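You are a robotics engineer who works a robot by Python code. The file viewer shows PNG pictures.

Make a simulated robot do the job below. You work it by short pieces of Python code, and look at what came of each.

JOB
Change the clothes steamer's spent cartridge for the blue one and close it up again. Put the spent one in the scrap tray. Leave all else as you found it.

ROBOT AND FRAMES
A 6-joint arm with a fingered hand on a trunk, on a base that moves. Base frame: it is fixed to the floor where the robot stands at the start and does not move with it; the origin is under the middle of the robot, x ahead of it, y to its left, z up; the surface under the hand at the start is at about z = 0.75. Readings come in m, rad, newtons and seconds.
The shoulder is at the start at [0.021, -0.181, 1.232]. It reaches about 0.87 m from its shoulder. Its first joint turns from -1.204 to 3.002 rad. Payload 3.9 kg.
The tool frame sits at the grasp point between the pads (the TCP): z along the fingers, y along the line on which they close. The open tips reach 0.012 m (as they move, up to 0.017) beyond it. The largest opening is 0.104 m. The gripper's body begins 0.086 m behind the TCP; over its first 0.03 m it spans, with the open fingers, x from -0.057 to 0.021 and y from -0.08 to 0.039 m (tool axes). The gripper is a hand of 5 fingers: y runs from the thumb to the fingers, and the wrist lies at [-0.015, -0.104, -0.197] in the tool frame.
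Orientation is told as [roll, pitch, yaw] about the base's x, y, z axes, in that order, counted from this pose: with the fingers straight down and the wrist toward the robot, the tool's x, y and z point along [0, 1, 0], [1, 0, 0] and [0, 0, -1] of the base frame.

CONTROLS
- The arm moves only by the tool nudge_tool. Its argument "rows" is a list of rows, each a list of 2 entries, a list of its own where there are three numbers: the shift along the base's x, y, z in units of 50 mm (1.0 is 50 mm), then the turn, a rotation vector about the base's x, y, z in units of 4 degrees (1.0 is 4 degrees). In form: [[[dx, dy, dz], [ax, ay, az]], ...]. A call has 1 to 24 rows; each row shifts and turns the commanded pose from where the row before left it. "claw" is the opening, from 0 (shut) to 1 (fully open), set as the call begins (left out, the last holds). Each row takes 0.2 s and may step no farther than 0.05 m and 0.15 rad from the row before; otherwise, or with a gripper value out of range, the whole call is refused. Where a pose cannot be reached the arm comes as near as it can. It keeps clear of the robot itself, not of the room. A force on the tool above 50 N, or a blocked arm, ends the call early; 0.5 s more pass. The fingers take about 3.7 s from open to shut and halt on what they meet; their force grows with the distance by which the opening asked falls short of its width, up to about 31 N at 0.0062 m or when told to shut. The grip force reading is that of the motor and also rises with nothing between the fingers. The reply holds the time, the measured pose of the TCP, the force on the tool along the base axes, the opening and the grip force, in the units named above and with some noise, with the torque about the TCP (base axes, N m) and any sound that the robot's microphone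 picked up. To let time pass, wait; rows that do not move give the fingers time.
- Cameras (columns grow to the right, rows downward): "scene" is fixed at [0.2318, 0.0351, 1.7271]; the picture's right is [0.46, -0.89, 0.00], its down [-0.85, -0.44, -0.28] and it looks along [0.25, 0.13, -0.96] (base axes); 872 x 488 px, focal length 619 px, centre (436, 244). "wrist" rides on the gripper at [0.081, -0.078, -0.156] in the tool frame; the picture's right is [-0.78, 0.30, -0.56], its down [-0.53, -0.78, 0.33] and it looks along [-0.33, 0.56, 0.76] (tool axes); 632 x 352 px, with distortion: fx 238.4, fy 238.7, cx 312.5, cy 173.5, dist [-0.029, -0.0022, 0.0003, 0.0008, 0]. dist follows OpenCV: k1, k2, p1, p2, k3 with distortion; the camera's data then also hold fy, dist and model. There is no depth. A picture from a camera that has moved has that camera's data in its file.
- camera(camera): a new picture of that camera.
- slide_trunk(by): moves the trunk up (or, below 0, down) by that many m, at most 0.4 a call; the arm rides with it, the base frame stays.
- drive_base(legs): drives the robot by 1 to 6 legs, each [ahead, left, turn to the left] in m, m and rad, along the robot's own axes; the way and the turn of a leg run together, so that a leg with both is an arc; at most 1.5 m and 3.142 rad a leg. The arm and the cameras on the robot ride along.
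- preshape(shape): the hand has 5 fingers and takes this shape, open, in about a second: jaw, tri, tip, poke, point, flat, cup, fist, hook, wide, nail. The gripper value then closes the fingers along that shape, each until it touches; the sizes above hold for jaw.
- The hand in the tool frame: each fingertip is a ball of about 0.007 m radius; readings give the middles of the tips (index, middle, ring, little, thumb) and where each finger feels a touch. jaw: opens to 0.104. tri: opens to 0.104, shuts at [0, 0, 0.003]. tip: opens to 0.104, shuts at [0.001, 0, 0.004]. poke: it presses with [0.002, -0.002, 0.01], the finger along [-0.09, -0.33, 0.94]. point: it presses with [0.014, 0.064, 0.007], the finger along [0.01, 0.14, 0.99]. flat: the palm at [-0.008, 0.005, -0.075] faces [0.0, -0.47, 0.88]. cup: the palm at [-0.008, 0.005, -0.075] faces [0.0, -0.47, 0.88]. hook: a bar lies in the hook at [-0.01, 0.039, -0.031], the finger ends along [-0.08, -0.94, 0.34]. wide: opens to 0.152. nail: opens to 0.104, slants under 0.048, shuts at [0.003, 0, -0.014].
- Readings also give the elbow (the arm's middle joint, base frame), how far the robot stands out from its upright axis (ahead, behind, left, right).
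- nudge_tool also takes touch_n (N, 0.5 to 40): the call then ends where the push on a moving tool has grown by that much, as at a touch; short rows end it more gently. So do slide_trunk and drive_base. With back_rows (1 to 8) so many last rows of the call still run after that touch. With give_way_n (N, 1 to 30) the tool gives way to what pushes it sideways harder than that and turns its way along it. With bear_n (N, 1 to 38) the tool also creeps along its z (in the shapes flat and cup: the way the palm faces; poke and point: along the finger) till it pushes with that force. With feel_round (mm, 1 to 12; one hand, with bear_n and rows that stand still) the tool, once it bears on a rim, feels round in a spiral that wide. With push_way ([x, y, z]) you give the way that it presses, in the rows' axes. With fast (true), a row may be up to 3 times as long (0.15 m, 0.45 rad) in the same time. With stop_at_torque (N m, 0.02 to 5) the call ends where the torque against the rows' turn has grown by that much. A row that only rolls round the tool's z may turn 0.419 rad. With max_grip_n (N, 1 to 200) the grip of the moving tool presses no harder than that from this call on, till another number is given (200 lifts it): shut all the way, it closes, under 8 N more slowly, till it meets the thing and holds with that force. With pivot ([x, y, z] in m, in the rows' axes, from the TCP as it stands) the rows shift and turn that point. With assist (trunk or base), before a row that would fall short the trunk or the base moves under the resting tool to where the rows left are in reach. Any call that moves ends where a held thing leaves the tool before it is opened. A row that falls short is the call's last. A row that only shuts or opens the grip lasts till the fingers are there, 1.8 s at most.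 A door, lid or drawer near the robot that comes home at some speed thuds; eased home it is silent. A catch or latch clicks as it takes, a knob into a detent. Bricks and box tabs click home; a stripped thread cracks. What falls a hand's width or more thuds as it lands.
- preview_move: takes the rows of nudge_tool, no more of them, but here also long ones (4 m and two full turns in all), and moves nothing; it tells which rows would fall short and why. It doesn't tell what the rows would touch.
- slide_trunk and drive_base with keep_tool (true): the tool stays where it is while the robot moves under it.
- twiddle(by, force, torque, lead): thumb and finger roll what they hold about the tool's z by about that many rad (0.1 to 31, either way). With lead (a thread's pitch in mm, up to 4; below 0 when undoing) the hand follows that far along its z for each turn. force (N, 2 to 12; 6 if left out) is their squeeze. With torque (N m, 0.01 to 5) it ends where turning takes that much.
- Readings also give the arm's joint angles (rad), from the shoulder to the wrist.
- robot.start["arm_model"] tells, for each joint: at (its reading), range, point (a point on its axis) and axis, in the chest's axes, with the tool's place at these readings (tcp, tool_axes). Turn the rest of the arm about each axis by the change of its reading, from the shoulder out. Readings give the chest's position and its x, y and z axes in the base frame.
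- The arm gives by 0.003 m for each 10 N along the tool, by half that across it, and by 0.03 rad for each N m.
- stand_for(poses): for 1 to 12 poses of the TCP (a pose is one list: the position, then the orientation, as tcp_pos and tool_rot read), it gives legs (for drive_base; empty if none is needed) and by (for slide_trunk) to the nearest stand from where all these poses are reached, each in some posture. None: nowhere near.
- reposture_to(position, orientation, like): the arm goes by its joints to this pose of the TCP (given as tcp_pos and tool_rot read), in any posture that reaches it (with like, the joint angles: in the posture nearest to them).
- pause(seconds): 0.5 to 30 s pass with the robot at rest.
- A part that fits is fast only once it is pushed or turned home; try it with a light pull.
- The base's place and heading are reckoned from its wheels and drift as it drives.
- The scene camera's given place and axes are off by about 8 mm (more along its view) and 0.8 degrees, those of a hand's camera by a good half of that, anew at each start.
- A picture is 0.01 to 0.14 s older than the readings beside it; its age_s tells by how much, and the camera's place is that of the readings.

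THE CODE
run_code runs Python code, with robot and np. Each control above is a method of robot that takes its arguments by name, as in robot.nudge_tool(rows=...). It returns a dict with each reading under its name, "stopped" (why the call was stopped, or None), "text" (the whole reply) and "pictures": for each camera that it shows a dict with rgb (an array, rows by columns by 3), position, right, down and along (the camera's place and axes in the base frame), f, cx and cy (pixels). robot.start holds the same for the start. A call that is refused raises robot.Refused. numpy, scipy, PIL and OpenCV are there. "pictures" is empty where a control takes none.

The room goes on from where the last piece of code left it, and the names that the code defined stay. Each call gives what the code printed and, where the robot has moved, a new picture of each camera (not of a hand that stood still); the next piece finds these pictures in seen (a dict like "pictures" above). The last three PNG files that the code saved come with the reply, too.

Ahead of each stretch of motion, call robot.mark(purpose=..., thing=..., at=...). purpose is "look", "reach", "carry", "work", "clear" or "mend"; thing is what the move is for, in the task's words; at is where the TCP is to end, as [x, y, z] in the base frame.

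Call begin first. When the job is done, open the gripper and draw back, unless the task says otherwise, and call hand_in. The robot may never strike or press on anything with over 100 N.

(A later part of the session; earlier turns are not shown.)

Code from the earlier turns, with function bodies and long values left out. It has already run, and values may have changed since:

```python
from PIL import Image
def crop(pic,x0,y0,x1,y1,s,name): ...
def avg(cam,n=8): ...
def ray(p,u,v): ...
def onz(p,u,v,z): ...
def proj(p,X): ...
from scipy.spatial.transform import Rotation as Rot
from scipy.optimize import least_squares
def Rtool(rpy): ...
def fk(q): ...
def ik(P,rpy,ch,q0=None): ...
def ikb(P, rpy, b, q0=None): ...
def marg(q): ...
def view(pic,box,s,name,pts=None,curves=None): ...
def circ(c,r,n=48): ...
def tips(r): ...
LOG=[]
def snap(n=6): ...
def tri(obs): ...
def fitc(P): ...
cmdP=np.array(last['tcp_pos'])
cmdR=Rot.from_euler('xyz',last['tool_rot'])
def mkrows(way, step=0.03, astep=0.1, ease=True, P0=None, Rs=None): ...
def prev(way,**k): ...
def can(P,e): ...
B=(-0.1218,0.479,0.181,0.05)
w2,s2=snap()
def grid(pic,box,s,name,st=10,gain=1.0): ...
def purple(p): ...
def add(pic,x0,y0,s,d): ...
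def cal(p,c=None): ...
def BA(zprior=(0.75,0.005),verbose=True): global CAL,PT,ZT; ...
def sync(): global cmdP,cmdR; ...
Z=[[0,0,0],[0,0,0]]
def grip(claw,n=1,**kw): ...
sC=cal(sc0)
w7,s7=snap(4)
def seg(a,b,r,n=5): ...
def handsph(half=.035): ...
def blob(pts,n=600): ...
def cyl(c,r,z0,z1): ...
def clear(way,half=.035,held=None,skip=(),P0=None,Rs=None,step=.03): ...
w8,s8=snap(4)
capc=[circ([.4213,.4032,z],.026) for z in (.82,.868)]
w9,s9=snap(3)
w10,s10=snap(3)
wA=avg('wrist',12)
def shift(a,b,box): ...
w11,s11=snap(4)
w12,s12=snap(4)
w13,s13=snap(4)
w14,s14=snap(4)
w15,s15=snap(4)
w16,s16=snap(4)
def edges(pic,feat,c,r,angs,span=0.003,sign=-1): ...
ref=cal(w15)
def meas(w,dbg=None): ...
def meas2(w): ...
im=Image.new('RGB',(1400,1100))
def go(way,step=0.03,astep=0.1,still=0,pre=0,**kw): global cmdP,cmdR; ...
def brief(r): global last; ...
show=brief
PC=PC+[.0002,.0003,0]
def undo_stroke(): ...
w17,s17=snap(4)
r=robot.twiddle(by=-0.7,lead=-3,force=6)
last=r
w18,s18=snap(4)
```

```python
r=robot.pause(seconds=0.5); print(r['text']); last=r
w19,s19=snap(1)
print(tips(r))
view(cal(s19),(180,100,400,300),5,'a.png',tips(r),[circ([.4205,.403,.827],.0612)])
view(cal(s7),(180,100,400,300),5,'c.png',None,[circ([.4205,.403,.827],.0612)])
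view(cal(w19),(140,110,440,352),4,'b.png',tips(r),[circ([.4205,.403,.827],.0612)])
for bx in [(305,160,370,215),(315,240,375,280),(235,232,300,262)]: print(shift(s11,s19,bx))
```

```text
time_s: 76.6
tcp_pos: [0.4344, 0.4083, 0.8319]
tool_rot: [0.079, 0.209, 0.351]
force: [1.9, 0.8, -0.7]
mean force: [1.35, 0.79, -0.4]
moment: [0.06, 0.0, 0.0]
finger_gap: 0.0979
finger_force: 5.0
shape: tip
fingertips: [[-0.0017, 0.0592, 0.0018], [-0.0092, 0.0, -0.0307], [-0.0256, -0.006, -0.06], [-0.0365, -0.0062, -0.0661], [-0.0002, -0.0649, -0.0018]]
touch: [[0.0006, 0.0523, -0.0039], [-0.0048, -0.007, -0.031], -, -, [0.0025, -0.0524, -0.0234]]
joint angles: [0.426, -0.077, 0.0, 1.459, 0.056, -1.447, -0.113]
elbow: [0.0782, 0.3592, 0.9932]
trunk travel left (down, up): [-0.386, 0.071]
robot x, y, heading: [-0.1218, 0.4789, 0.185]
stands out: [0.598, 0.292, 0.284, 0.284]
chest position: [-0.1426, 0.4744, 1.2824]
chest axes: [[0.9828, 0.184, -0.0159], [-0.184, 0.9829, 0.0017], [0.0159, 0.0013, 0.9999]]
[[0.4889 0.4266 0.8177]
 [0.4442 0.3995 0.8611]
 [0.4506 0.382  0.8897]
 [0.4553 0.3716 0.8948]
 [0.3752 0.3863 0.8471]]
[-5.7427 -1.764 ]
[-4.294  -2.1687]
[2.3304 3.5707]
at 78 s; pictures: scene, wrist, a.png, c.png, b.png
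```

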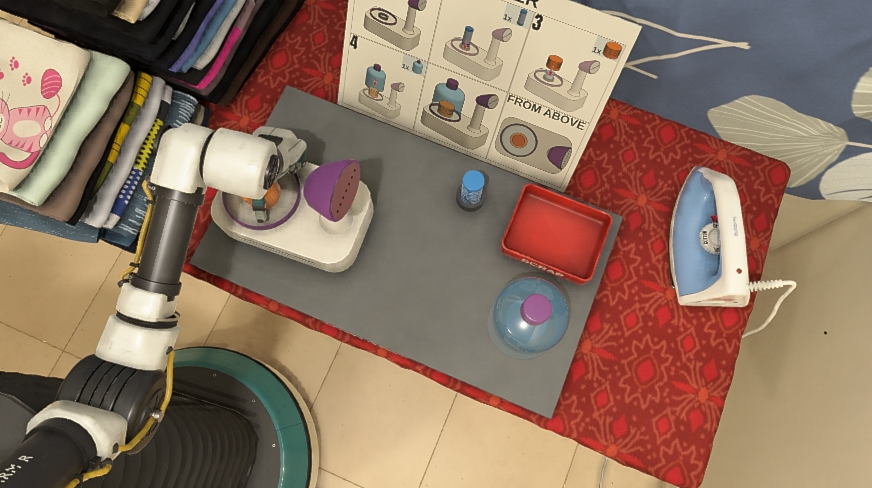

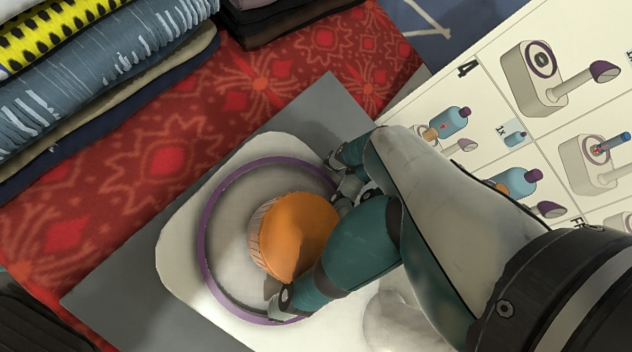

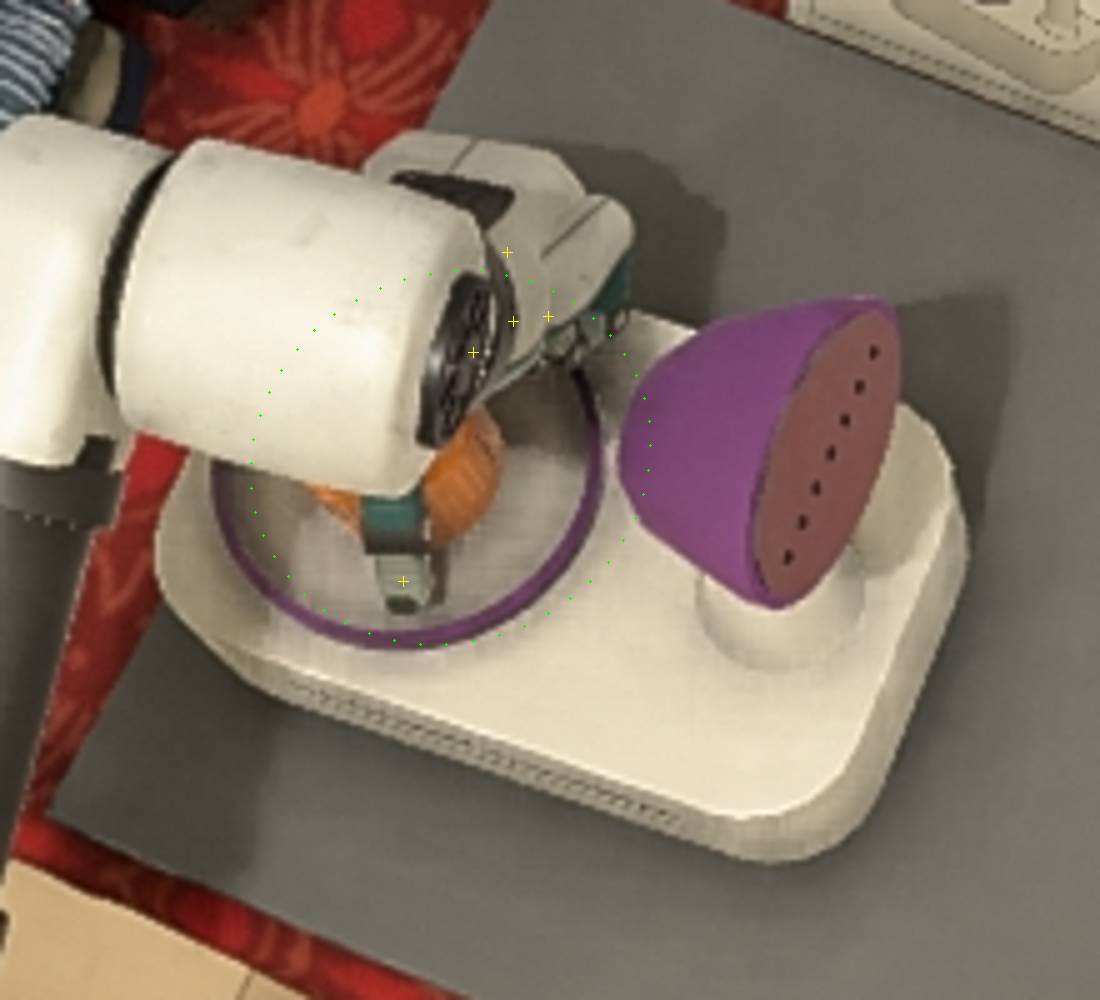

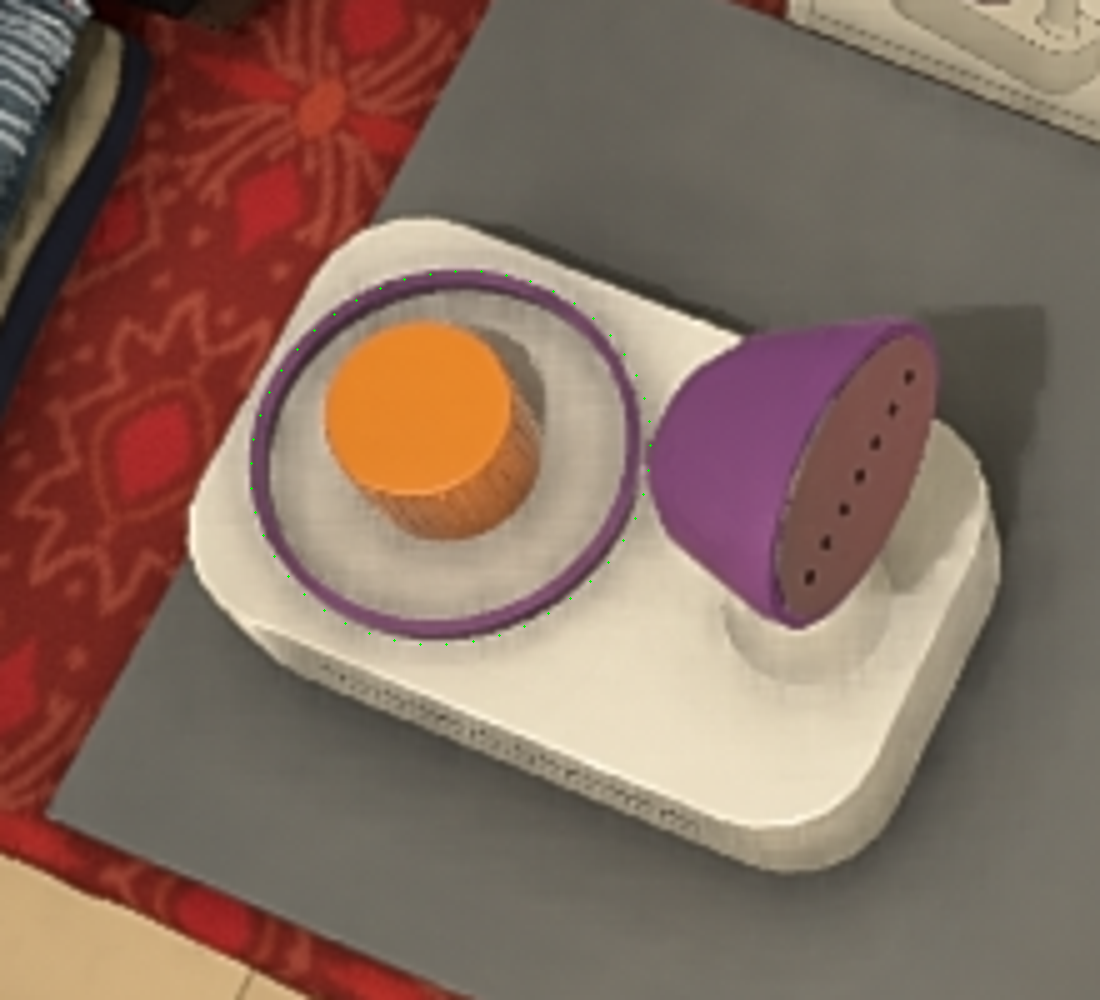

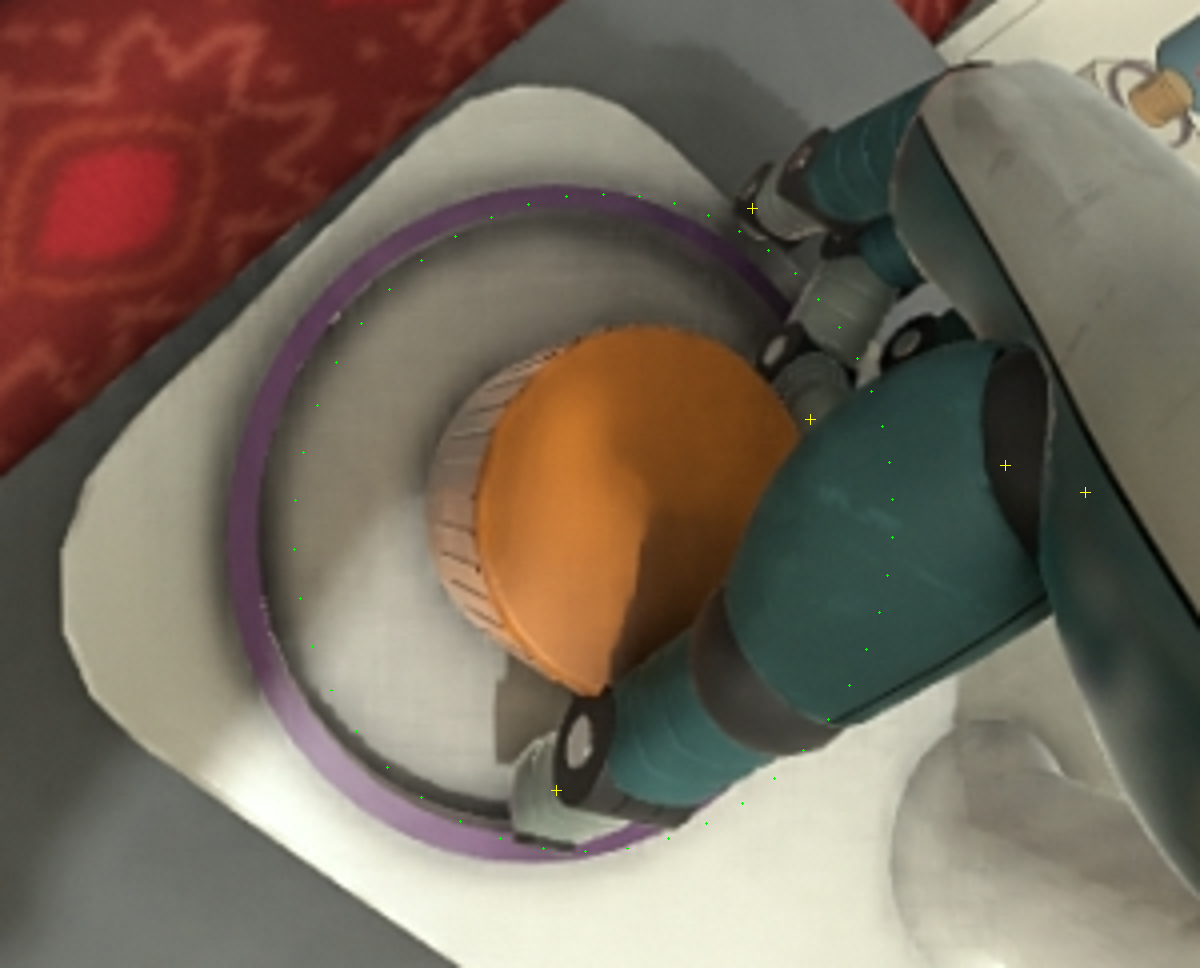

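```python
cmdP=np.array(last['tcp_pos']); cmdR=Rot.from_euler('xyz',last['tool_rot'])
pt=np.array([.0025,-.0524,-.0234]); piv=cmdP+Rtool(last['tool_rot'])@pt
P1=piv-Rtool([0,0,.38])@pt+[-.002,0,.012]; print(piv,P1)
P2=np.array([.42,.408,.888])
robot.mark(purpose='mend',thing='orange cartridge cap',at=P2.tolist())
r=go([(P1,[0,0,.38]),(P2,[0,0,.38])],step=0.005,astep=0.03,pre=1,claw=1.0,max_grip_n=2,touch_n=11)
print(r['fingertips'])
w20,s20=snap(2)
for bx in [(305,160,370,215),(315,240,375,280)]: print(shift(s19,s20,bx))
```

```text
[0.3906 0.393  0.8658] [0.4382 0.4101 0.8544]
time_s: 81.6; tcp_pos: [0.438, 0.4082, 0.8385]; tool_rot: [0.017, 0.051, 0.383]; force: [0.3, 0.2, -8.3]; moment: [-0.04, 0.28, 0.0]; finger_gap: 0.1039; finger_force: 0.0; touch: [-, [-0.0061, -0.0058, -0.0256], -, -, [0.0043, -0.0495, -0.0256]] | stopped: stopped in row 9: the force on the tool changed by as much as was asked; the commanded pose now lies on the row's line, as far along as the tool got
[[-0.0017, 0.0592, 0.0018], [-0.0101, 0.002, -0.027], [-0.0256, -0.006, -0.06], [-0.0365, -0.0062, -0.0661], [0.0002, -0.0716, -0.002]]
[-0.8407  0.0916]
[-0.5589  0.0997]
at 82 s; pictures: scene, wrist
```

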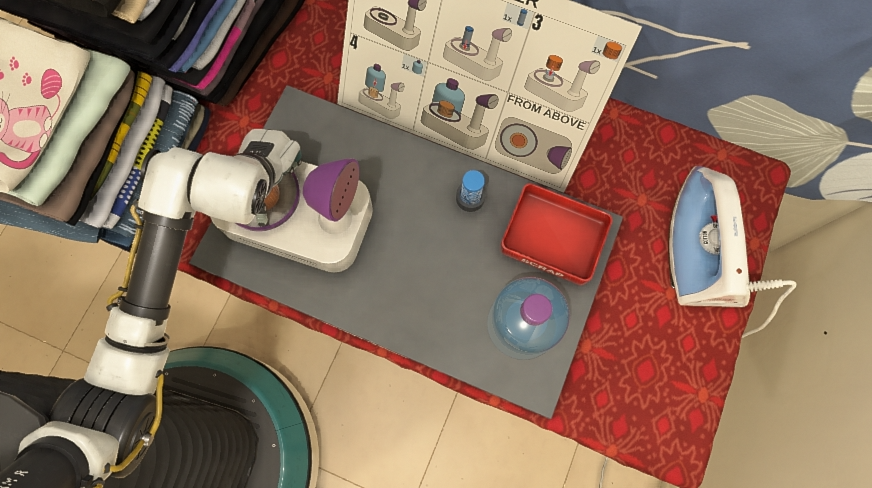

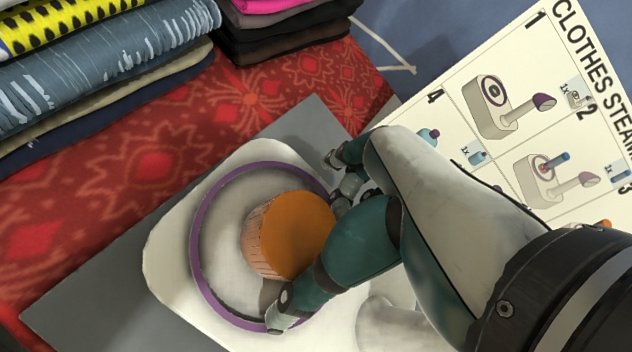

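```python
robot.mark(purpose='mend',thing='orange cartridge cap',at=cmdP.tolist())
r=robot.preshape(shape='tri'); show(r); print(r['fingertips'])
w21,s21=snap(3)
for bx in [(305,160,370,215),(315,240,375,280)]: print(shift(s19,s21,bx))
def fitring(w,c0,angs=np.arange(60,215,3),z=.8275):
    p=cal(w); a=w['rgb'].astype(float); s=a.sum(2)+1; fp=(a[...,0]+a[...,2]-2*a[...,1])/s
    c=np.array(c0[:2],float)
    for span in (.007,.004,.003):
        er=edges(p,fp,[c[0],c[1],z],.061,np.radians(angs),span); P=np.array([onz(p,*e,z) for e in er])
        s_=least_squares(lambda x:np.linalg.norm(P[:,:2]-x[:2],axis=1)-x[2],[c[0],c[1],.061],loss='soft_l1',f_scale=.0003); c=s_.x[:2]
    return s_.x,np.std(s_.fun)
print(fitring(w21,[.415,.414]),fitring(w8,[.42,.403],np.arange(0,215,3)),fitring(s7,[.42,.403],np.arange(0,360,5)))
c=fitring(w21,[.415,.414])[0]
view(cal(w21),(140,110,440,352),4,'b.png',tips(r),[circ([c[0],c[1],.8275],.0612),circ([c[0],c[1],.865],.0272)])
```

```text
time_s: 82.5; tcp_pos: [0.4366, 0.4059, 0.8434]; tool_rot: [0.01, 0.038, 0.38]; force: [-2.4, -2.0, 2.0]; moment: [-0.01, 0.0, 0.02]; finger_gap: 0.0989; finger_force: 0.0; touch: [-, -, -, -, [0.0034, -0.0484, -0.0208]] | stopped: None
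[[0.0082, 0.0594, 0.003], [-0.0094, 0.0544, 0.004], [-0.0252, -0.0067, -0.0558], [-0.0368, -0.0073, -0.0631], [0.0003, -0.0627, 0.0002]]
[-0.8133  0.0906]
[-0.5356 -0.0142]
(array([0.4113, 0.4111, 0.061 ]), np.float64(8.006225735655696e-05)) (array([0.4226, 0.4017, 0.0612]), np.float64(0.00010476744674929388)) (array([0.4208, 0.4048, 0.06  ]), np.float64(0.0005512321765564253))
at 83 s; pictures: scene, wrist, b.png
```

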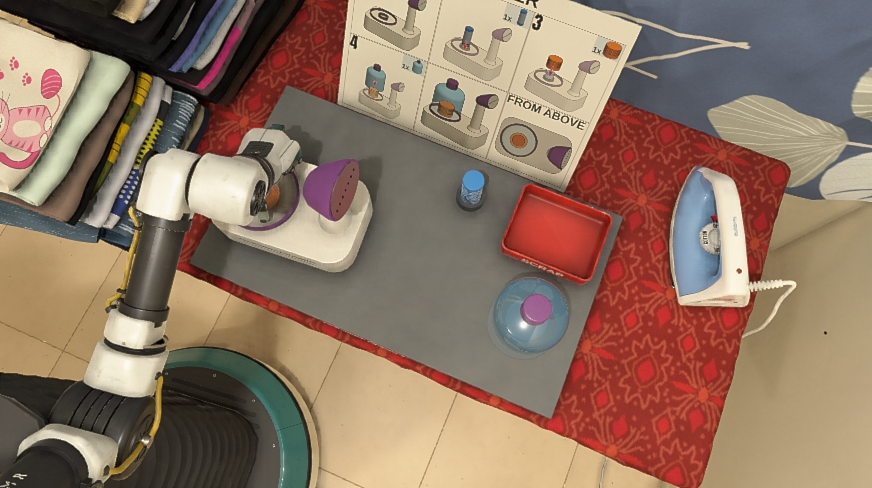

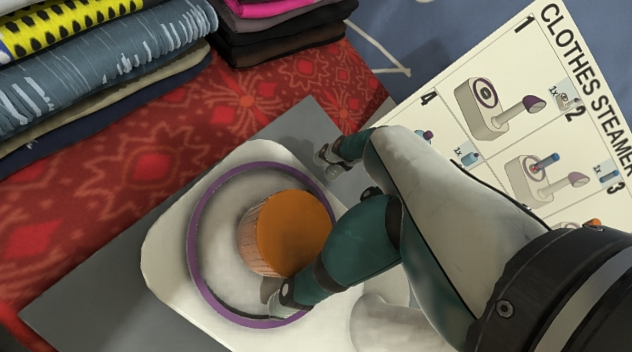

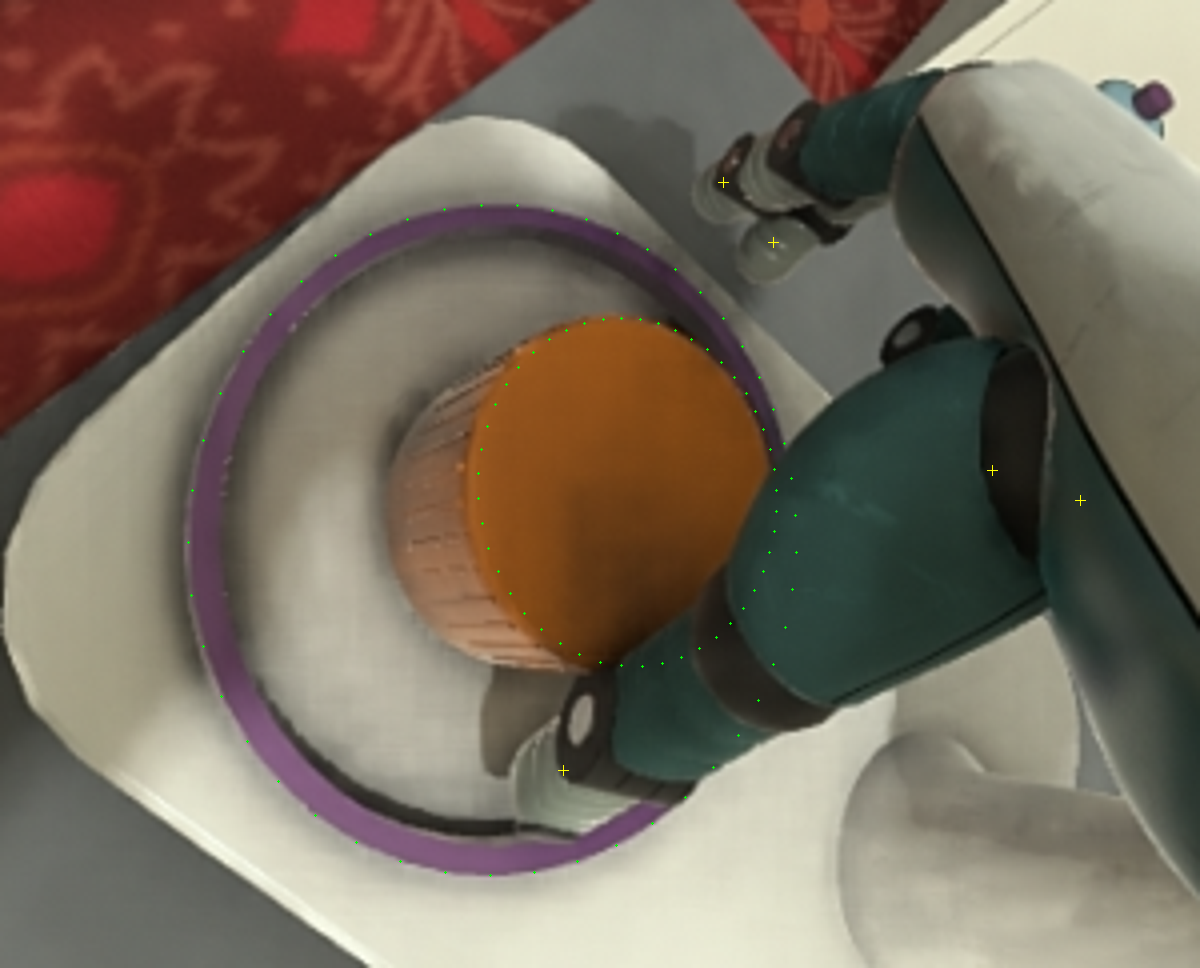

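```python
cmdP=np.array(last['tcp_pos'])+[.0004,.0003,-.0006]; cmdR=Rot.from_euler('xyz',last['tool_rot'])
AX=np.array([.4098,.4122])
for yaw in (.3,.35,.4,.45,.5): print(yaw,[can([*AX,z],[0,0,yaw])[:16] for z in (.83,.857,.89,.93,.96,1.0,1.04)])
YS=0.5
robot.mark(purpose='mend',thing='orange cartridge cap',at=[*AX,0.888])
r=go([([.418,.410,.865],[0,0,.45]),([*AX,.888],[0,0,YS])],step=0.015,max_grip_n=200)
r=robot.preshape(shape='tip'); show(r); print(r['fingertips'])
w22,s22=snap(3)
print(fitring(w22,AX,np.arange(20,215,3)))
```

```text
0.3 ['every row is in ', 'every row is in ', 'would fall short', 'would fall short', 'would fall short', 'would fall short', 'every row is in ']
0.35 ['every row is in ', 'every row is in ', 'every row is in ', 'would fall short', 'would fall short', 'every row is in ', 'every row is in ']
0.4 ['every row is in ', 'every row is in ', 'every row is in ', 'every row is in ', 'every row is in ', 'every row is in ', 'every row is in ']
0.45 ['every row is in ', 'every row is in ', 'every row is in ', 'every row is in ', 'every row is in ', 'every row is in ', 'every row is in ']
0.5 ['every row is in ', 'every row is in ', 'every row is in ', 'every row is in ', 'every row is in ', 'every row is in ', 'every row is in ']
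time_s: 84.0; tcp_pos: [0.4108, 0.4132, 0.8866]; tool_rot: [0.002, 0.0, 0.499]; force: [0.7, 0.0, 0.2]; moment: [0.04, 0.02, -0.03]; finger_gap: 0.0951; finger_force: 0.0 | stopped: None
time_s: 85.3; tcp_pos: [0.4111, 0.4129, 0.8865]; tool_rot: [0.003, 0.004, 0.497]; force: [0.2, -0.2, -0.1]; moment: [0.01, 0.01, -0.03]; finger_gap: 0.0979; finger_force: 0.0 | stopped: None
[[0.0002, 0.0583, 0.002], [-0.0095, -0.0025, -0.0418], [-0.0245, -0.0069, -0.0549], [-0.0356, -0.0076, -0.0624], [0.0, -0.0599, 0.0009]]
(array([0.4124, 0.4105, 0.0609]), np.float64(0.00015993126355273423))
at 89 s; pictures: scene, wrist
```

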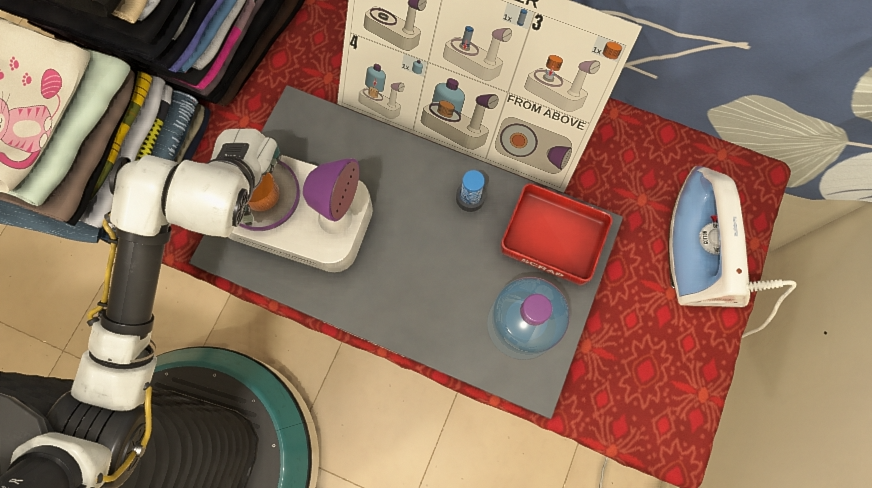

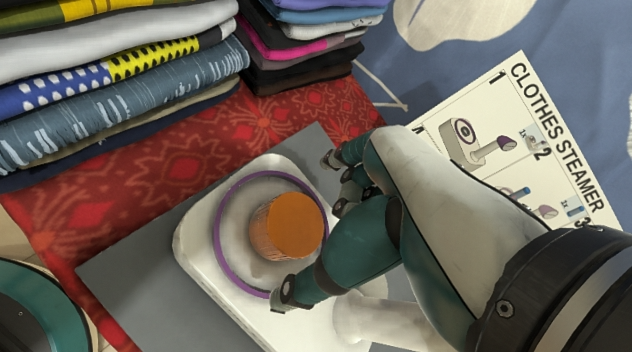

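```python
AX=np.array([.4098,.4116])
robot.mark(purpose='reach',thing='orange cartridge cap',at=[*AX,0.856])
r=go([([AX[0]-.0003,AX[1],.855],None)],step=0.01,claw=0.62)
print(r['fingertips'])
r=grip(0,n=2,max_grip_n=8); print(r['fingertips'])
w23,s23=snap(3); print(*meas2(w23)); print(fitring(w23,AX))
view(cal(w23),(200,130,400,330),4,'b.png',tips(r))
```

```text
time_s: 91.4; tcp_pos: [0.4102, 0.4119, 0.8533]; tool_rot: [0.002, 0.002, 0.499]; force: [1.0, 0.6, -0.1]; moment: [0.0, 0.0, -0.04]; finger_gap: 0.0664; finger_force: 0.0 | stopped: None
[[-0.0006, 0.0382, 0.0043], [-0.0092, -0.0035, -0.0466], [-0.025, -0.0072, -0.0567], [-0.0356, -0.0076, -0.0624], [-0.0007, -0.0399, 0.0038]]
time_s: 93.3; tcp_pos: [0.4107, 0.4123, 0.8534]; tool_rot: [0.002, 0.002, 0.499]; force: [0.4, 0.5, 0.8]; mean force: [0.68, 0.06, -0.02]; moment: [0.0, 0.0, -0.01]; finger_gap: 0.0461; finger_force: 8.2; touch: [[-0.0004, 0.0257, 0.004], -, -, -, [0.0014, -0.026, 0.0035]] | stopped: None
[[-0.0003, 0.0318, 0.0035], [-0.009, -0.0041, -0.0528], [-0.0257, -0.0084, -0.0605], [-0.0364, -0.0069, -0.0664], [-0.0002, -0.0309, 0.0037]]
[0.422  0.4027 0.8259] 0.77 [np.float64(37.07), np.float64(0.91), np.float64(38.52), np.float64(0.8)]
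(array([0.4119, 0.41  , 0.0606]), np.float64(9.89424929194255e-05))
at 93 s; pictures: scene, wrist, b.png
```

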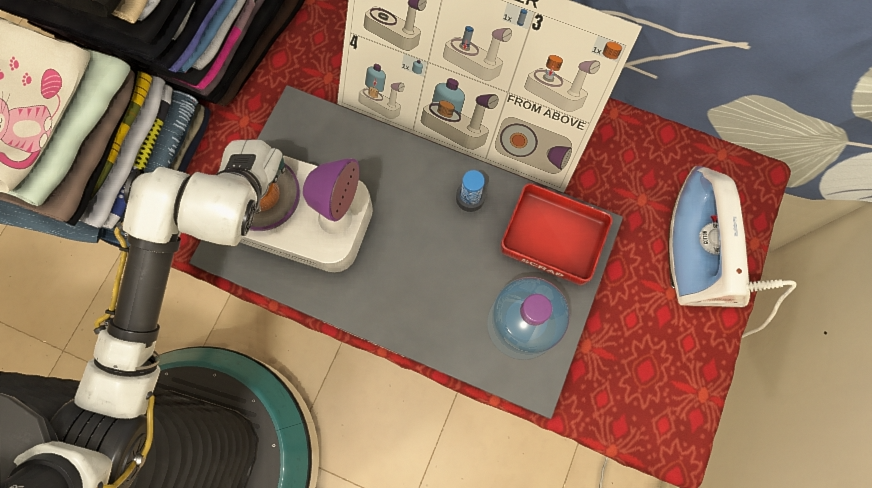

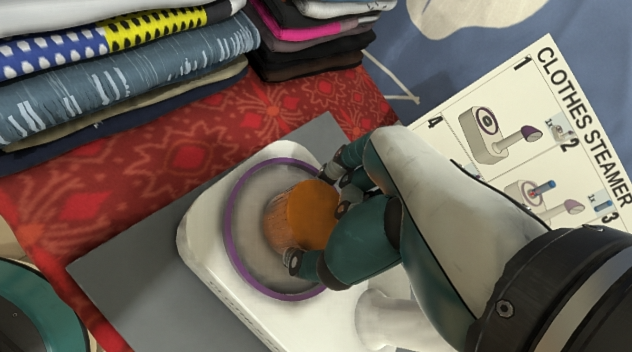

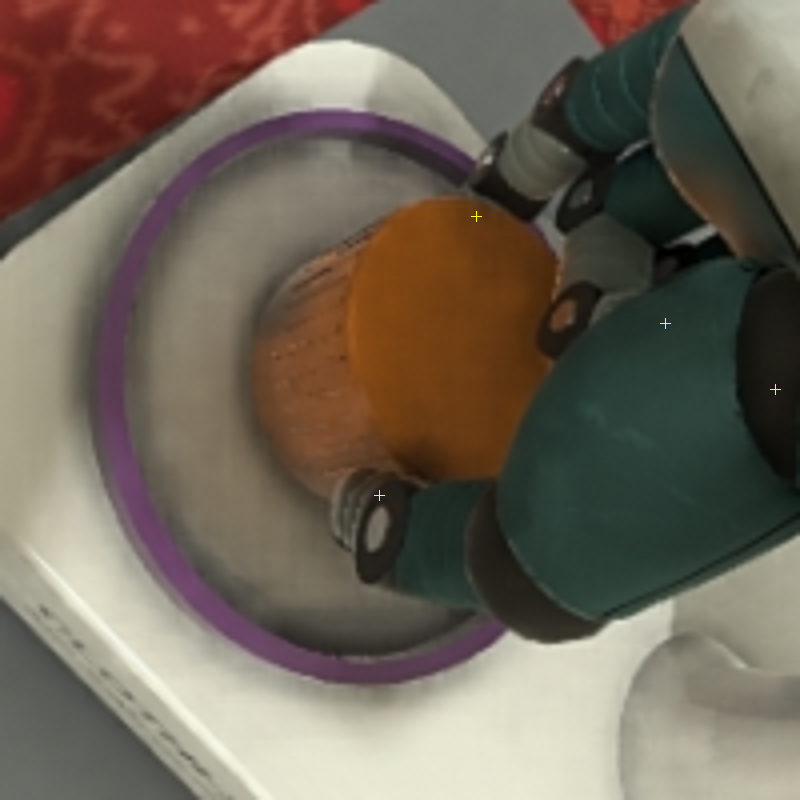

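```python
robot.mark(purpose='work',thing='orange cartridge cap',at=[*AX,0.856])
r=robot.twiddle(by=-0.6,lead=-3,force=6); print(r['text']); last=r
w24,s24=snap(3); print(*meas2(w24)); print(fitring(w24,AX)); print(shift(s21,s24,(315,160,385,280)))
```

```text
time_s: 97.5
tcp_pos: [0.4091, 0.4122, 0.8539]
tool_rot: [0.003, 0.005, 1.095]
force: [-0.7, 0.5, -0.6]
mean force: [0.23, 0.02, -0.11]
moment: [0.01, 0.0, 0.0]
finger_gap: 0.0614
finger_force: 0.2
shape: tip
fingertips: [[-0.0001, 0.0372, 0.0038], [-0.0077, -0.0039, -0.0484], [-0.0249, -0.0067, -0.0567], [-0.0364, -0.0069, -0.0628], [0.0, -0.0394, 0.0022]]
joint angles: [0.363, 0.052, 0.0, 1.644, 0.545, -1.566, -0.801]
elbow: [0.0698, 0.3153, 0.984]
trunk travel left (down, up): [-0.387, 0.071]
robot x, y, heading: [-0.1218, 0.4789, 0.185]
stands out: [0.572, 0.292, 0.284, 0.302]
chest position: [-0.1435, 0.4743, 1.2833]
chest axes: [[0.9828, 0.184, -0.0154], [-0.184, 0.9829, 0.002], [0.0155, 0.0008, 0.9999]]
fingers rolled: -0.593
strokes: 1
[0.4217 0.4022 0.8306] 0.77 [np.float64(31.6), np.float64(1.11), np.float64(33.96), np.float64(1.62)]
(array([0.4129, 0.4125, 0.0612]), np.float64(0.00014836265117690705))
[ 0.0763 -0.006 ]
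at 97 s; pictures: scene, wrist
```

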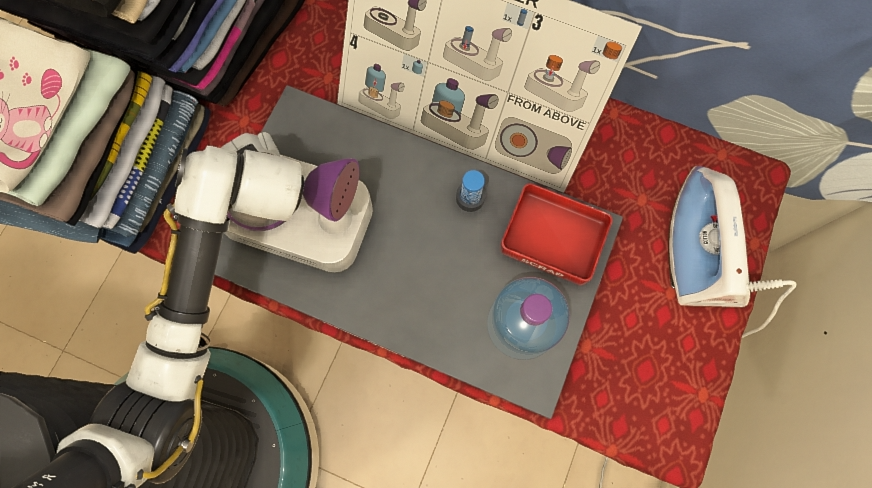

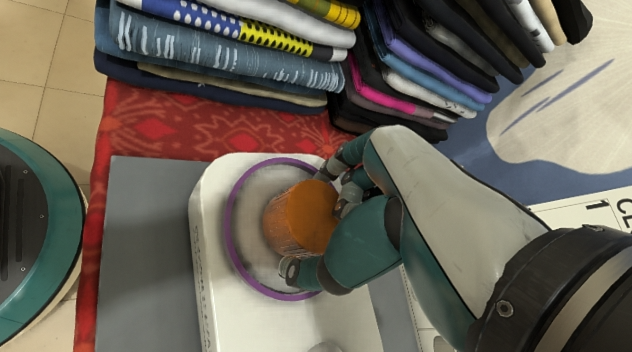

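```python
cmdP=np.array(last['tcp_pos']); cmdR=Rot.from_euler('xyz',last['tool_rot'])
for b in [B,(-0.1218,0.479,0.33,0.05),(-0.1218,0.479,0.40,0.05),(-0.13,0.52,0.28,0.05),(-0.13,0.53,0.30,0.05)]:
    print(b)
    print('  cap',[ (y,ikb([*AX,.857],[0,0,y],b)[0][[1,2,4]].round(2).tolist()) for y in (1.1,.3,0,-.4,-.8,-1.2)])
    print('  tank',[(z,round(ikb([.425,-.036,z],[0,0,-.3],b)[1],3),ikb([.425,-.036,z],[0,0,-.3],b)[0][:3].round(2).tolist()) for z in (.9,.95)])
    print('  tank up',ikb([*AX,1.03],[0,0,.38],b))
    b2=b[:3]+(-.03,)
    print('  tray',ikb([.565,.01,.83],[0,0,-.4],b2)); print('  blue',ikb([.576,.132,.828],[0,0,.45],b2)); print('  up',ikb([*AX,.95],[0,0,.3],b2))
print(PT['yb'], tri([(sC,128,73),(cal(w2),163,22)]))
```

```text
(-0.1218, 0.479, 0.181, 0.05)
  cap [(1.1, [0.06, 1.67, -1.57]), (0.3, [-0.18, 1.76, -1.33]), (0, [-0.27, 1.71, -1.27]), (-0.4, [-0.35, 1.59, -1.27]), (-0.8, [-0.38, 1.43, -1.4]), (-1.2, [-0.38, 1.24, -1.62])]
  tank [(0.9, np.float64(0.0), [0.03, 1.03, 1.49]), (0.95, np.float64(0.0), [-0.04, 1.2, 1.59])]
  tank up (array([ 0.542 , -0.1969,  1.9989, -0.0795, -1.8649, -0.2088]), np.float64(2.445239532868757e-08))
  tray (array([ 0.8382,  0.558 ,  0.7609,  0.2462, -1.0029,  0.2216]), np.float64(2.109160553901602e-09))
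  blue (array([ 0.908 ,  0.5012,  0.7771,  0.707 , -1.181 , -0.674 ]), np.float64(1.8651336389859322e-09))
  up (array([ 0.5385, -0.2311,  1.9917, -0.1634, -1.8435, -0.1726]), np.float64(3.81581984690005e-12))
(-0.1218, 0.479, 0.33, 0.05)
  cap [(1.1, [0.29, 1.8, -1.48]), (0.3, [0.02, 1.88, -1.35]), (0, [-0.09, 1.83, -1.33]), (-0.4, [-0.19, 1.72, -1.38]), (-0.8, [-0.24, 1.56, -1.51]), (-1.2, [-0.24, 1.38, -1.72])]
  tank [(0.9, np.float64(0.022), [-0.6, 1.49, 1.47]), (0.95, np.float64(0.043), [-0.38, 1.51, 1.45])]
  tank up (array([ 0.4538,  0.0676,  2.1411,  0.1015, -1.9078,  0.0094]), np.float64(9.131277963100414e-10))
  tray (array([ 0.5564,  0.7901,  0.9884,  0.4414, -1.0387,  0.3814]), np.float64(2.148353173339524e-14))
  blue (array([ 0.6484,  0.7324,  1.0221,  0.8977, -1.1702, -0.5186]), np.float64(5.5237346385265976e-14))
  up (array([ 0.4577,  0.0235,  2.1317,  0.005 , -1.9044,  0.031 ]), np.float64(2.6600783293138225e-14))
(-0.1218, 0.479, 0.4, 0.05)
  cap [(1.1, [0.41, 1.86, -1.4]), (0.3, [0.12, 1.93, -1.34]), (0, [0.0, 1.89, -1.36]), (-0.4, [-0.11, 1.77, -1.42]), (-0.8, [-0.16, 1.62, -1.57]), (-1.2, [-0.17, 1.45, -1.77])]
  tank [(0.9, np.float64(0.044), [-0.64, 1.51, 1.37]), (0.95, np.float64(0.064), [-0.42, 1.55, 1.3])]
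  tank up (array([ 0.3882,  0.2277,  2.2105,  0.2172, -1.8997,  0.1547]), np.float64(8.840475227510748e-12))
  tray (array([ 0.3841,  0.9181,  1.0729,  0.5569, -1.0091,  0.4913]), np.float64(4.160707184969702e-12))
  blue (array([ 0.5023,  0.8579,  1.107 ,  1.0154, -1.1157, -0.4423]), np.float64(2.4342328548380476e-11))
  up (array([ 0.3977,  0.1742,  2.2004,  0.1135, -1.9121,  0.1673]), np.float64(2.1942610508267797e-12))
(-0.13, 0.52, 0.28, 0.05)
  cap [(1.1, [0.34, 1.74, -1.48]), (0.3, [0.1, 1.86, -1.34]), (0, [-0.01, 1.82, -1.33]), (-0.4, [-0.12, 1.71, -1.37]), (-0.8, [-0.18, 1.56, -1.5]), (-1.2, [-0.19, 1.38, -1.69])]
  tank [(0.9, np.float64(0.0), [-0.35, 1.35, 1.39]), (0.95, np.float64(0.016), [-0.39, 1.52, 1.39])]
  tank up (array([ 0.4563,  0.1817,  2.118 ,  0.2487, -1.8761,  0.0381]), np.float64(1.2262422644709627e-09))
  tray (array([ 0.8661,  0.7189,  0.5862,  0.3869, -0.911 ,  0.1258]), np.float64(3.8244019331442394e-11))
  blue (array([ 0.932 ,  0.6717,  0.6232,  0.8422, -1.1429, -0.7858]), np.float64(4.938521250811365e-10))
  up (array([ 0.4603,  0.1368,  2.1126,  0.1526, -1.8819,  0.0619]), np.float64(5.190719512689286e-10))
(-0.13, 0.53, 0.3, 0.05)
  cap [(1.1, [0.41, 1.76, -1.45]), (0.3, [0.17, 1.88, -1.33]), (0, [0.05, 1.84, -1.34]), (-0.4, [-0.07, 1.74, -1.39]), (-0.8, [-0.13, 1.6, -1.52]), (-1.2, [-0.15, 1.42, -1.71])]
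  tank [(0.9, np.float64(0.001), [-0.6, 1.51, 1.36]), (0.95, np.float64(0.021), [-0.41, 1.53, 1.33])]
  tank up (array([ 0.4196,  0.2855,  2.1488,  0.3371, -1.8543,  0.1115]), np.float64(3.187491243769915e-14))
  tray (array([ 0.8814,  0.7522,  0.5323,  0.4184, -0.8864,  0.0905]), np.float64(1.5245897231562011e-13))
  blue (array([ 0.9417,  0.7077,  0.5793,  0.871 , -1.1356, -0.8202]), np.float64(3.123443342012854e-12))
  up (array([ 0.4261,  0.2363,  2.1445,  0.239 , -1.87  ,  0.1334]), np.float64(5.899599755869993e-15))
[0.3555 0.5867 0.8394] (array([0.4469, 0.6027, 0.9758]), [0.002, 0.002])
at 97 s; pictures: none, as the robot has not moved
```

```python
for b in [(-0.13,0.53,0.29,0.05),(-0.125,0.54,0.26,0.05),(-0.12,0.55,0.24,0.05)]:
    print(b)
    print('  cap',[ (y,ikb([*AX,.857],[0,0,y],b)[0][[1,3,5]].round(2).tolist()) for y in (1.1,-.4,-.9)])
    b3=b[:3]+(.11,)
    print('  tank',[(P[2],round(ikb(P,[0,0,-.3],b3)[1],3),ikb(P,[0,0,-.3],b3)[0][:3].round(2).tolist()) for P in ([.425,-.036,.897],[.425,-.036,.94],[.47,.04,.99],[.53,.11,1.02])])
    for dz in (-.03,-.06):
        b2=b[:3]+(dz,)
        print('  tray',ikb([.565,.01,.83],[0,0,-.4],b2),' blue',ikb([.576,.132,.828],[0,0,.45],b2))
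        print('  cappark',[ikb([.44,.13,z],[0,0,.25],b2) for z in (.79,.83)])
```

```text
(-0.13, 0.53, 0.29, 0.05)
  cap [(1.1, [0.39, 0.83, -0.68]), (-0.4, [-0.08, -0.48, 0.65]), (-0.9, [-0.15, -0.75, 1.12])]
  tank [(0.897, np.float64(0.0), [-0.07, 1.07, 1.18]), (0.94, np.float64(0.0), [-0.25, 1.25, 1.31]), (0.99, np.float64(0.0), [0.01, 1.14, 1.46]), (1.02, np.float64(0.0), [0.45, 0.81, 1.36])]
  tray (array([ 0.9114,  0.7369,  0.5007,  0.4016, -0.8759,  0.0766]), np.float64(8.112099095487322e-13))  blue (array([ 0.9722,  0.6919,  0.5434,  0.854 , -1.1296, -0.8385]), np.float64(7.994984943798847e-11))
  cappark [(array([-0.1077,  1.0747,  1.584 ,  1.0287, -0.7852,  0.0726]), np.float64(1.3605896812403631e-08)), (array([-0.2153,  1.2607,  1.6707,  1.1105, -0.7104,  0.2067]), np.float64(2.9751588930865175e-11))]
  tray (array([ 0.8589,  0.7685,  0.6587,  0.4182, -0.9883,  0.1282]), np.float64(1.1715343250539155e-11))  blue (array([ 0.918 ,  0.72  ,  0.7088,  0.8599, -1.2125, -0.7382]), np.float64(6.579670493560685e-12))
  cappark [(array([-0.1803,  1.2048,  1.6504,  1.0859, -0.7402,  0.1691]), np.float64(1.0980068469261479e-08)), (array([-0.3925,  1.5114,  1.7114,  1.224 , -0.5349,  0.3495]), np.float64(0.0034001590116220074))]
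(-0.125, 0.54, 0.26, 0.05)
  cap [(1.1, [0.37, 0.83, -0.71]), (-0.4, [-0.1, -0.48, 0.62]), (-0.9, [-0.17, -0.75, 1.1])]
  tank [(0.897, np.float64(0.0), [0.02, 1.03, 1.13]), (0.94, np.float64(0.0), [-0.12, 1.18, 1.27]), (0.99, np.float64(0.0), [0.09, 1.08, 1.43]), (1.02, np.float64(0.0), [0.49, 0.78, 1.34])]
  tray (array([ 1.0815,  0.7026,  0.2669,  0.3537, -0.7807, -0.0297]), np.float64(0.000107058205673678))  blue (array([ 1.1137,  0.6599,  0.3387,  0.8104, -1.0855, -0.9527]), np.float64(0.00038945288724481054))
  cappark [(array([-0.0459,  1.0318,  1.5616,  1.0306, -0.8349,  0.0029]), np.float64(2.175989862834888e-13)), (array([-0.119 ,  1.184 ,  1.6481,  1.1044, -0.7989,  0.114 ]), np.float64(4.4908088035347294e-10))]
  tray (array([ 0.9321,  0.7387,  0.5753,  0.3927, -0.9608,  0.0725]), np.float64(3.6234094700923715e-10))  blue (array([ 0.9799,  0.6915,  0.633 ,  0.8335, -1.208 , -0.7919]), np.float64(5.653274282477114e-10))
  cappark [(array([-0.0976,  1.1412,  1.628 ,  1.0828, -0.8135,  0.0854]), np.float64(7.067794402285182e-12)), (array([-0.2253,  1.3598,  1.7034,  1.1927, -0.6995,  0.2175]), np.float64(8.100928546650983e-11))]
(-0.12, 0.55, 0.24, 0.05)
  cap [(1.1, [0.38, 0.84, -0.72]), (-0.4, [-0.1, -0.47, 0.59]), (-0.9, [-0.17, -0.75, 1.08])]
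  tank [(0.897, np.float64(0.0), [0.07, 1.01, 1.1]), (0.94, np.float64(0.0), [-0.05, 1.15, 1.24]), (0.99, np.float64(0.0), [0.13, 1.05, 1.41]), (1.02, np.float64(0.0), [0.5, 0.77, 1.32])]
  tray (array([ 1.0847,  0.6962,  0.2674,  0.3588, -0.7743, -0.0473]), np.float64(0.002602507204096434))  blue (array([ 1.1169,  0.6534,  0.3385,  0.8104, -1.0864, -0.9663]), np.float64(0.0023051337880603674))
  cappark [(array([-0.0179,  1.0174,  1.5443,  1.0446, -0.8541, -0.043 ]), np.float64(7.181368300446677e-13)), (array([-0.0812,  1.1586,  1.6308,  1.1155, -0.8294,  0.0612]), np.float64(1.8236362347445326e-11))]
  tray (array([ 0.9942,  0.7238,  0.4934,  0.3796, -0.9303,  0.0218]), np.float64(1.133798528856164e-12))  blue (array([ 1.0289,  0.6783,  0.5645,  0.8196, -1.2008, -0.8399]), np.float64(4.3492643816060546e-13))
  cappark [(array([-0.0634,  1.1196,  1.6108,  1.0949, -0.8399,  0.035 ]), np.float64(1.47084517240753e-08)), (array([-0.1578,  1.3046,  1.6855,  1.1952, -0.7635,  0.1461]), np.float64(1.1458152009883747e-09))]
at 97 s; pictures: none, as the robot has not moved
```

```python
robot.mark(purpose='reach',thing='orange cartridge cap',at=[*AX,0.858])
r=go([([*AX,.888],[0,0,.45])],astep=0.14,claw=0.7)
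r=robot.drive_base(legs=[[0.004,0.0515,0.105]],keep_tool=True); print(r['text']); last=r
r=robot.preshape(shape='tri'); show(r)
w25,s25=snap(3); print(fitring(w25,AX,np.arange(20,215,3)))
cmdP=np.array(last['tcp_pos']); cmdR=Rot.from_euler('xyz',last['tool_rot'])
for yaw in (-.6,-.8,-1.0,-1.2): print(yaw,can([*AX,.858],[0,0,yaw]))
```

```text
time_s: 99.1; tcp_pos: [0.4099, 0.4106, 0.8872]; tool_rot: [0.005, -0.004, 0.45]; force: [0.7, -0.2, 0.2]; moment: [-0.02, 0.01, 0.02]; finger_gap: 0.0729; finger_force: 0.0 | stopped: None
time_s: 101.2
tcp_pos: [0.4099, 0.4107, 0.8876]
tool_rot: [0.0, -0.003, 0.45]
force: [-0.6, -0.6, -0.1]
moment: [0.03, 0.0, 0.03]
finger_gap: 0.0729
finger_force: 0.1
shape: tip
fingertips: [[-0.0001, 0.0433, 0.0044], [-0.009, -0.0043, -0.0473], [-0.0249, -0.0076, -0.0546], [-0.0373, -0.008, -0.0617], [0.0008, -0.0448, 0.0033]]
joint angles: [0.166, 0.22, 0.0, 1.929, 0.291, -1.424, -0.066]
elbow: [0.0319, 0.3149, 0.9672]
trunk travel left (down, up): [-0.387, 0.071]
robot x, y, heading: [-0.1283, 0.5303, 0.292]
stands out: [0.536, 0.284, 0.284, 0.339]
chest position: [-0.1516, 0.523, 1.2832]
chest axes: [[0.9585, 0.2847, -0.0149], [-0.2847, 0.9586, 0.0021], [0.0149, 0.0022, 0.9999]]
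time_s: 102.1; tcp_pos: [0.41, 0.4103, 0.8873]; tool_rot: [0.002, -0.003, 0.45]; force: [-0.6, -0.2, 0.4]; moment: [0.01, 0.0, 0.03]; finger_gap: 0.0932; finger_force: 0.1 | stopped: None
(array([0.4119, 0.41  , 0.061 ]), np.float64(0.0001337866604576112))
-0.6 every row is in reach
-0.8 every row is in reach
-1.0 every row is in reach
-1.2 every row is in reach
at 102 s; pictures: scene, wrist
```

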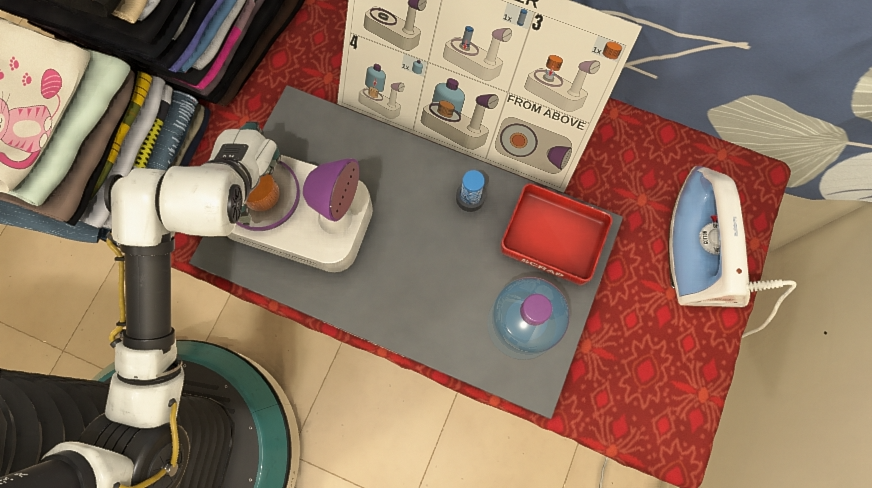

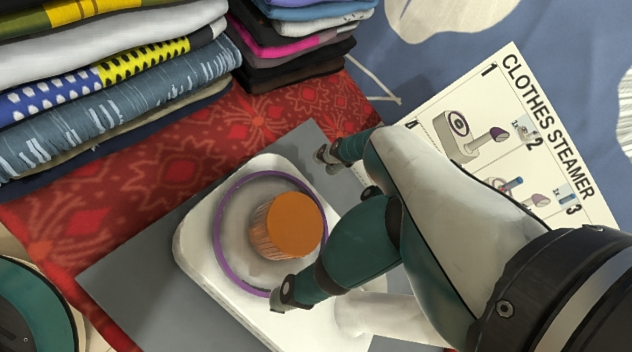

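```python
AX=np.array([.4097,.4113]); ZC=0.858
robot.mark(purpose='reach',thing='orange cartridge cap',at=[*AX,ZC])
r=go([([*AX,ZC],[0,0,-.9])],astep=0.135,claw=0.6)
w26,s26=snap(3); print(fitring(w26,AX,np.arange(-20,130,3)))
if not r['stopped'] and np.linalg.norm(r['force'])<3:
    robot.mark(purpose='work',thing='orange cartridge cap',at=[*AX,ZC])
    r=grip(0,n=1,max_grip_n=16)
```

```text
time_s: 105.1; tcp_pos: [0.4086, 0.4125, 0.8587]; tool_rot: [-0.004, 0.0, -0.901]; force: [0.1, 0.2, 0.1]; moment: [-0.02, 0.0, -0.01]; finger_gap: 0.0631; finger_force: 0.0 | stopped: None
(array([0.4105, 0.4088, 0.0617]), np.float64(0.00015589150288133902))
time_s: 106.6; tcp_pos: [0.409, 0.4122, 0.8584]; tool_rot: [-0.006, 0.001, -0.901]; force: [1.3, -1.1, 0.8]; mean force: [0.7, -1.1, 0.09]; moment: [0.02, 0.02, -0.03]; finger_gap: 0.0459; finger_force: 16.0; touch: [[0.0072, 0.0274, 0.004], [-0.0065, 0.026, 0.0039], -, -, [0.0001, -0.0265, 0.0029]] | stopped: None
at 107 s; pictures: scene, wrist
```

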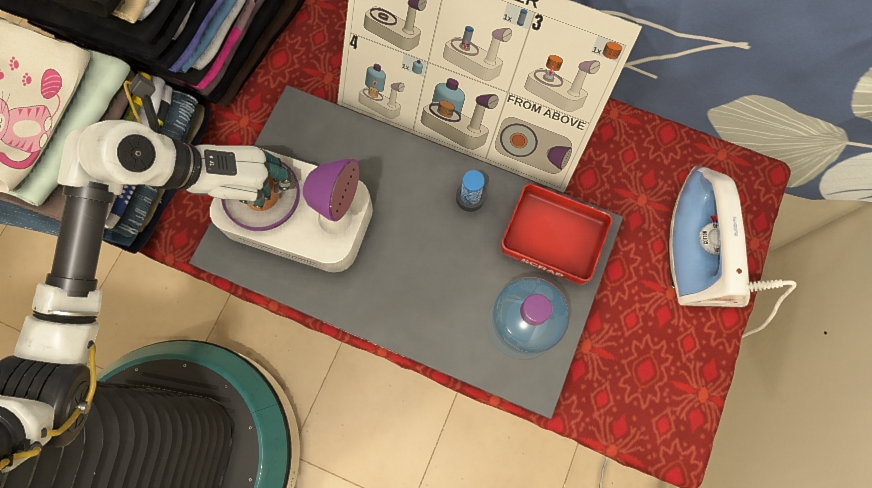

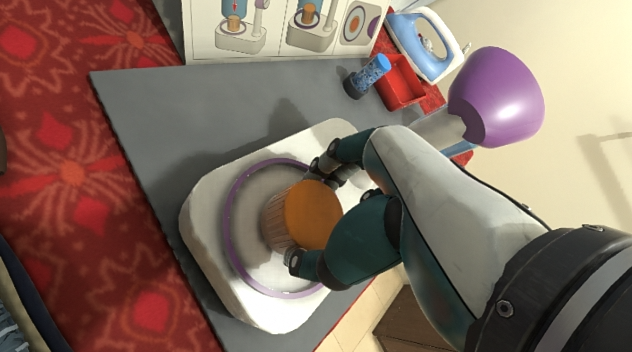

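```python
AX=np.array([.4098,.4111])
robot.mark(purpose='work',thing='orange cartridge cap',at=[*AX,ZC+.003])
r=go([([*AX,ZC+.003],[0,0,1.0])],astep=0.12,stop_at_torque=0.35,still=3)
w27,s27=snap(4); print(*meas2(w27)); print(fitring(w27,AX,np.arange(90,240,3))); print(shift(s21,s27,(325,160,385,280)))
```

```text
time_s: 110.8; tcp_pos: [0.4106, 0.4112, 0.8594]; tool_rot: [-0.003, 0.004, 0.997]; force: [1.4, -4.7, -3.6]; mean force: [1.34, -4.79, -4.64]; moment: [-0.04, -0.02, -0.01]; finger_gap: 0.0438; finger_force: 16.1; touch: [[0.0071, 0.0247, 0.0037], [-0.0083, 0.0246, 0.0037], -, -, [-0.001, -0.028, 0.0028]] | stopped: None
[0.4207 0.4016 0.8261] 0.09 [np.float64(36.57), np.float64(0.5), np.float64(36.69), np.float64(0.73)]
(array([0.4125, 0.4102, 0.0609]), np.float64(0.00010613741158302888))
[-0.0183 -0.0042]
at 111 s; pictures: scene, wrist
```

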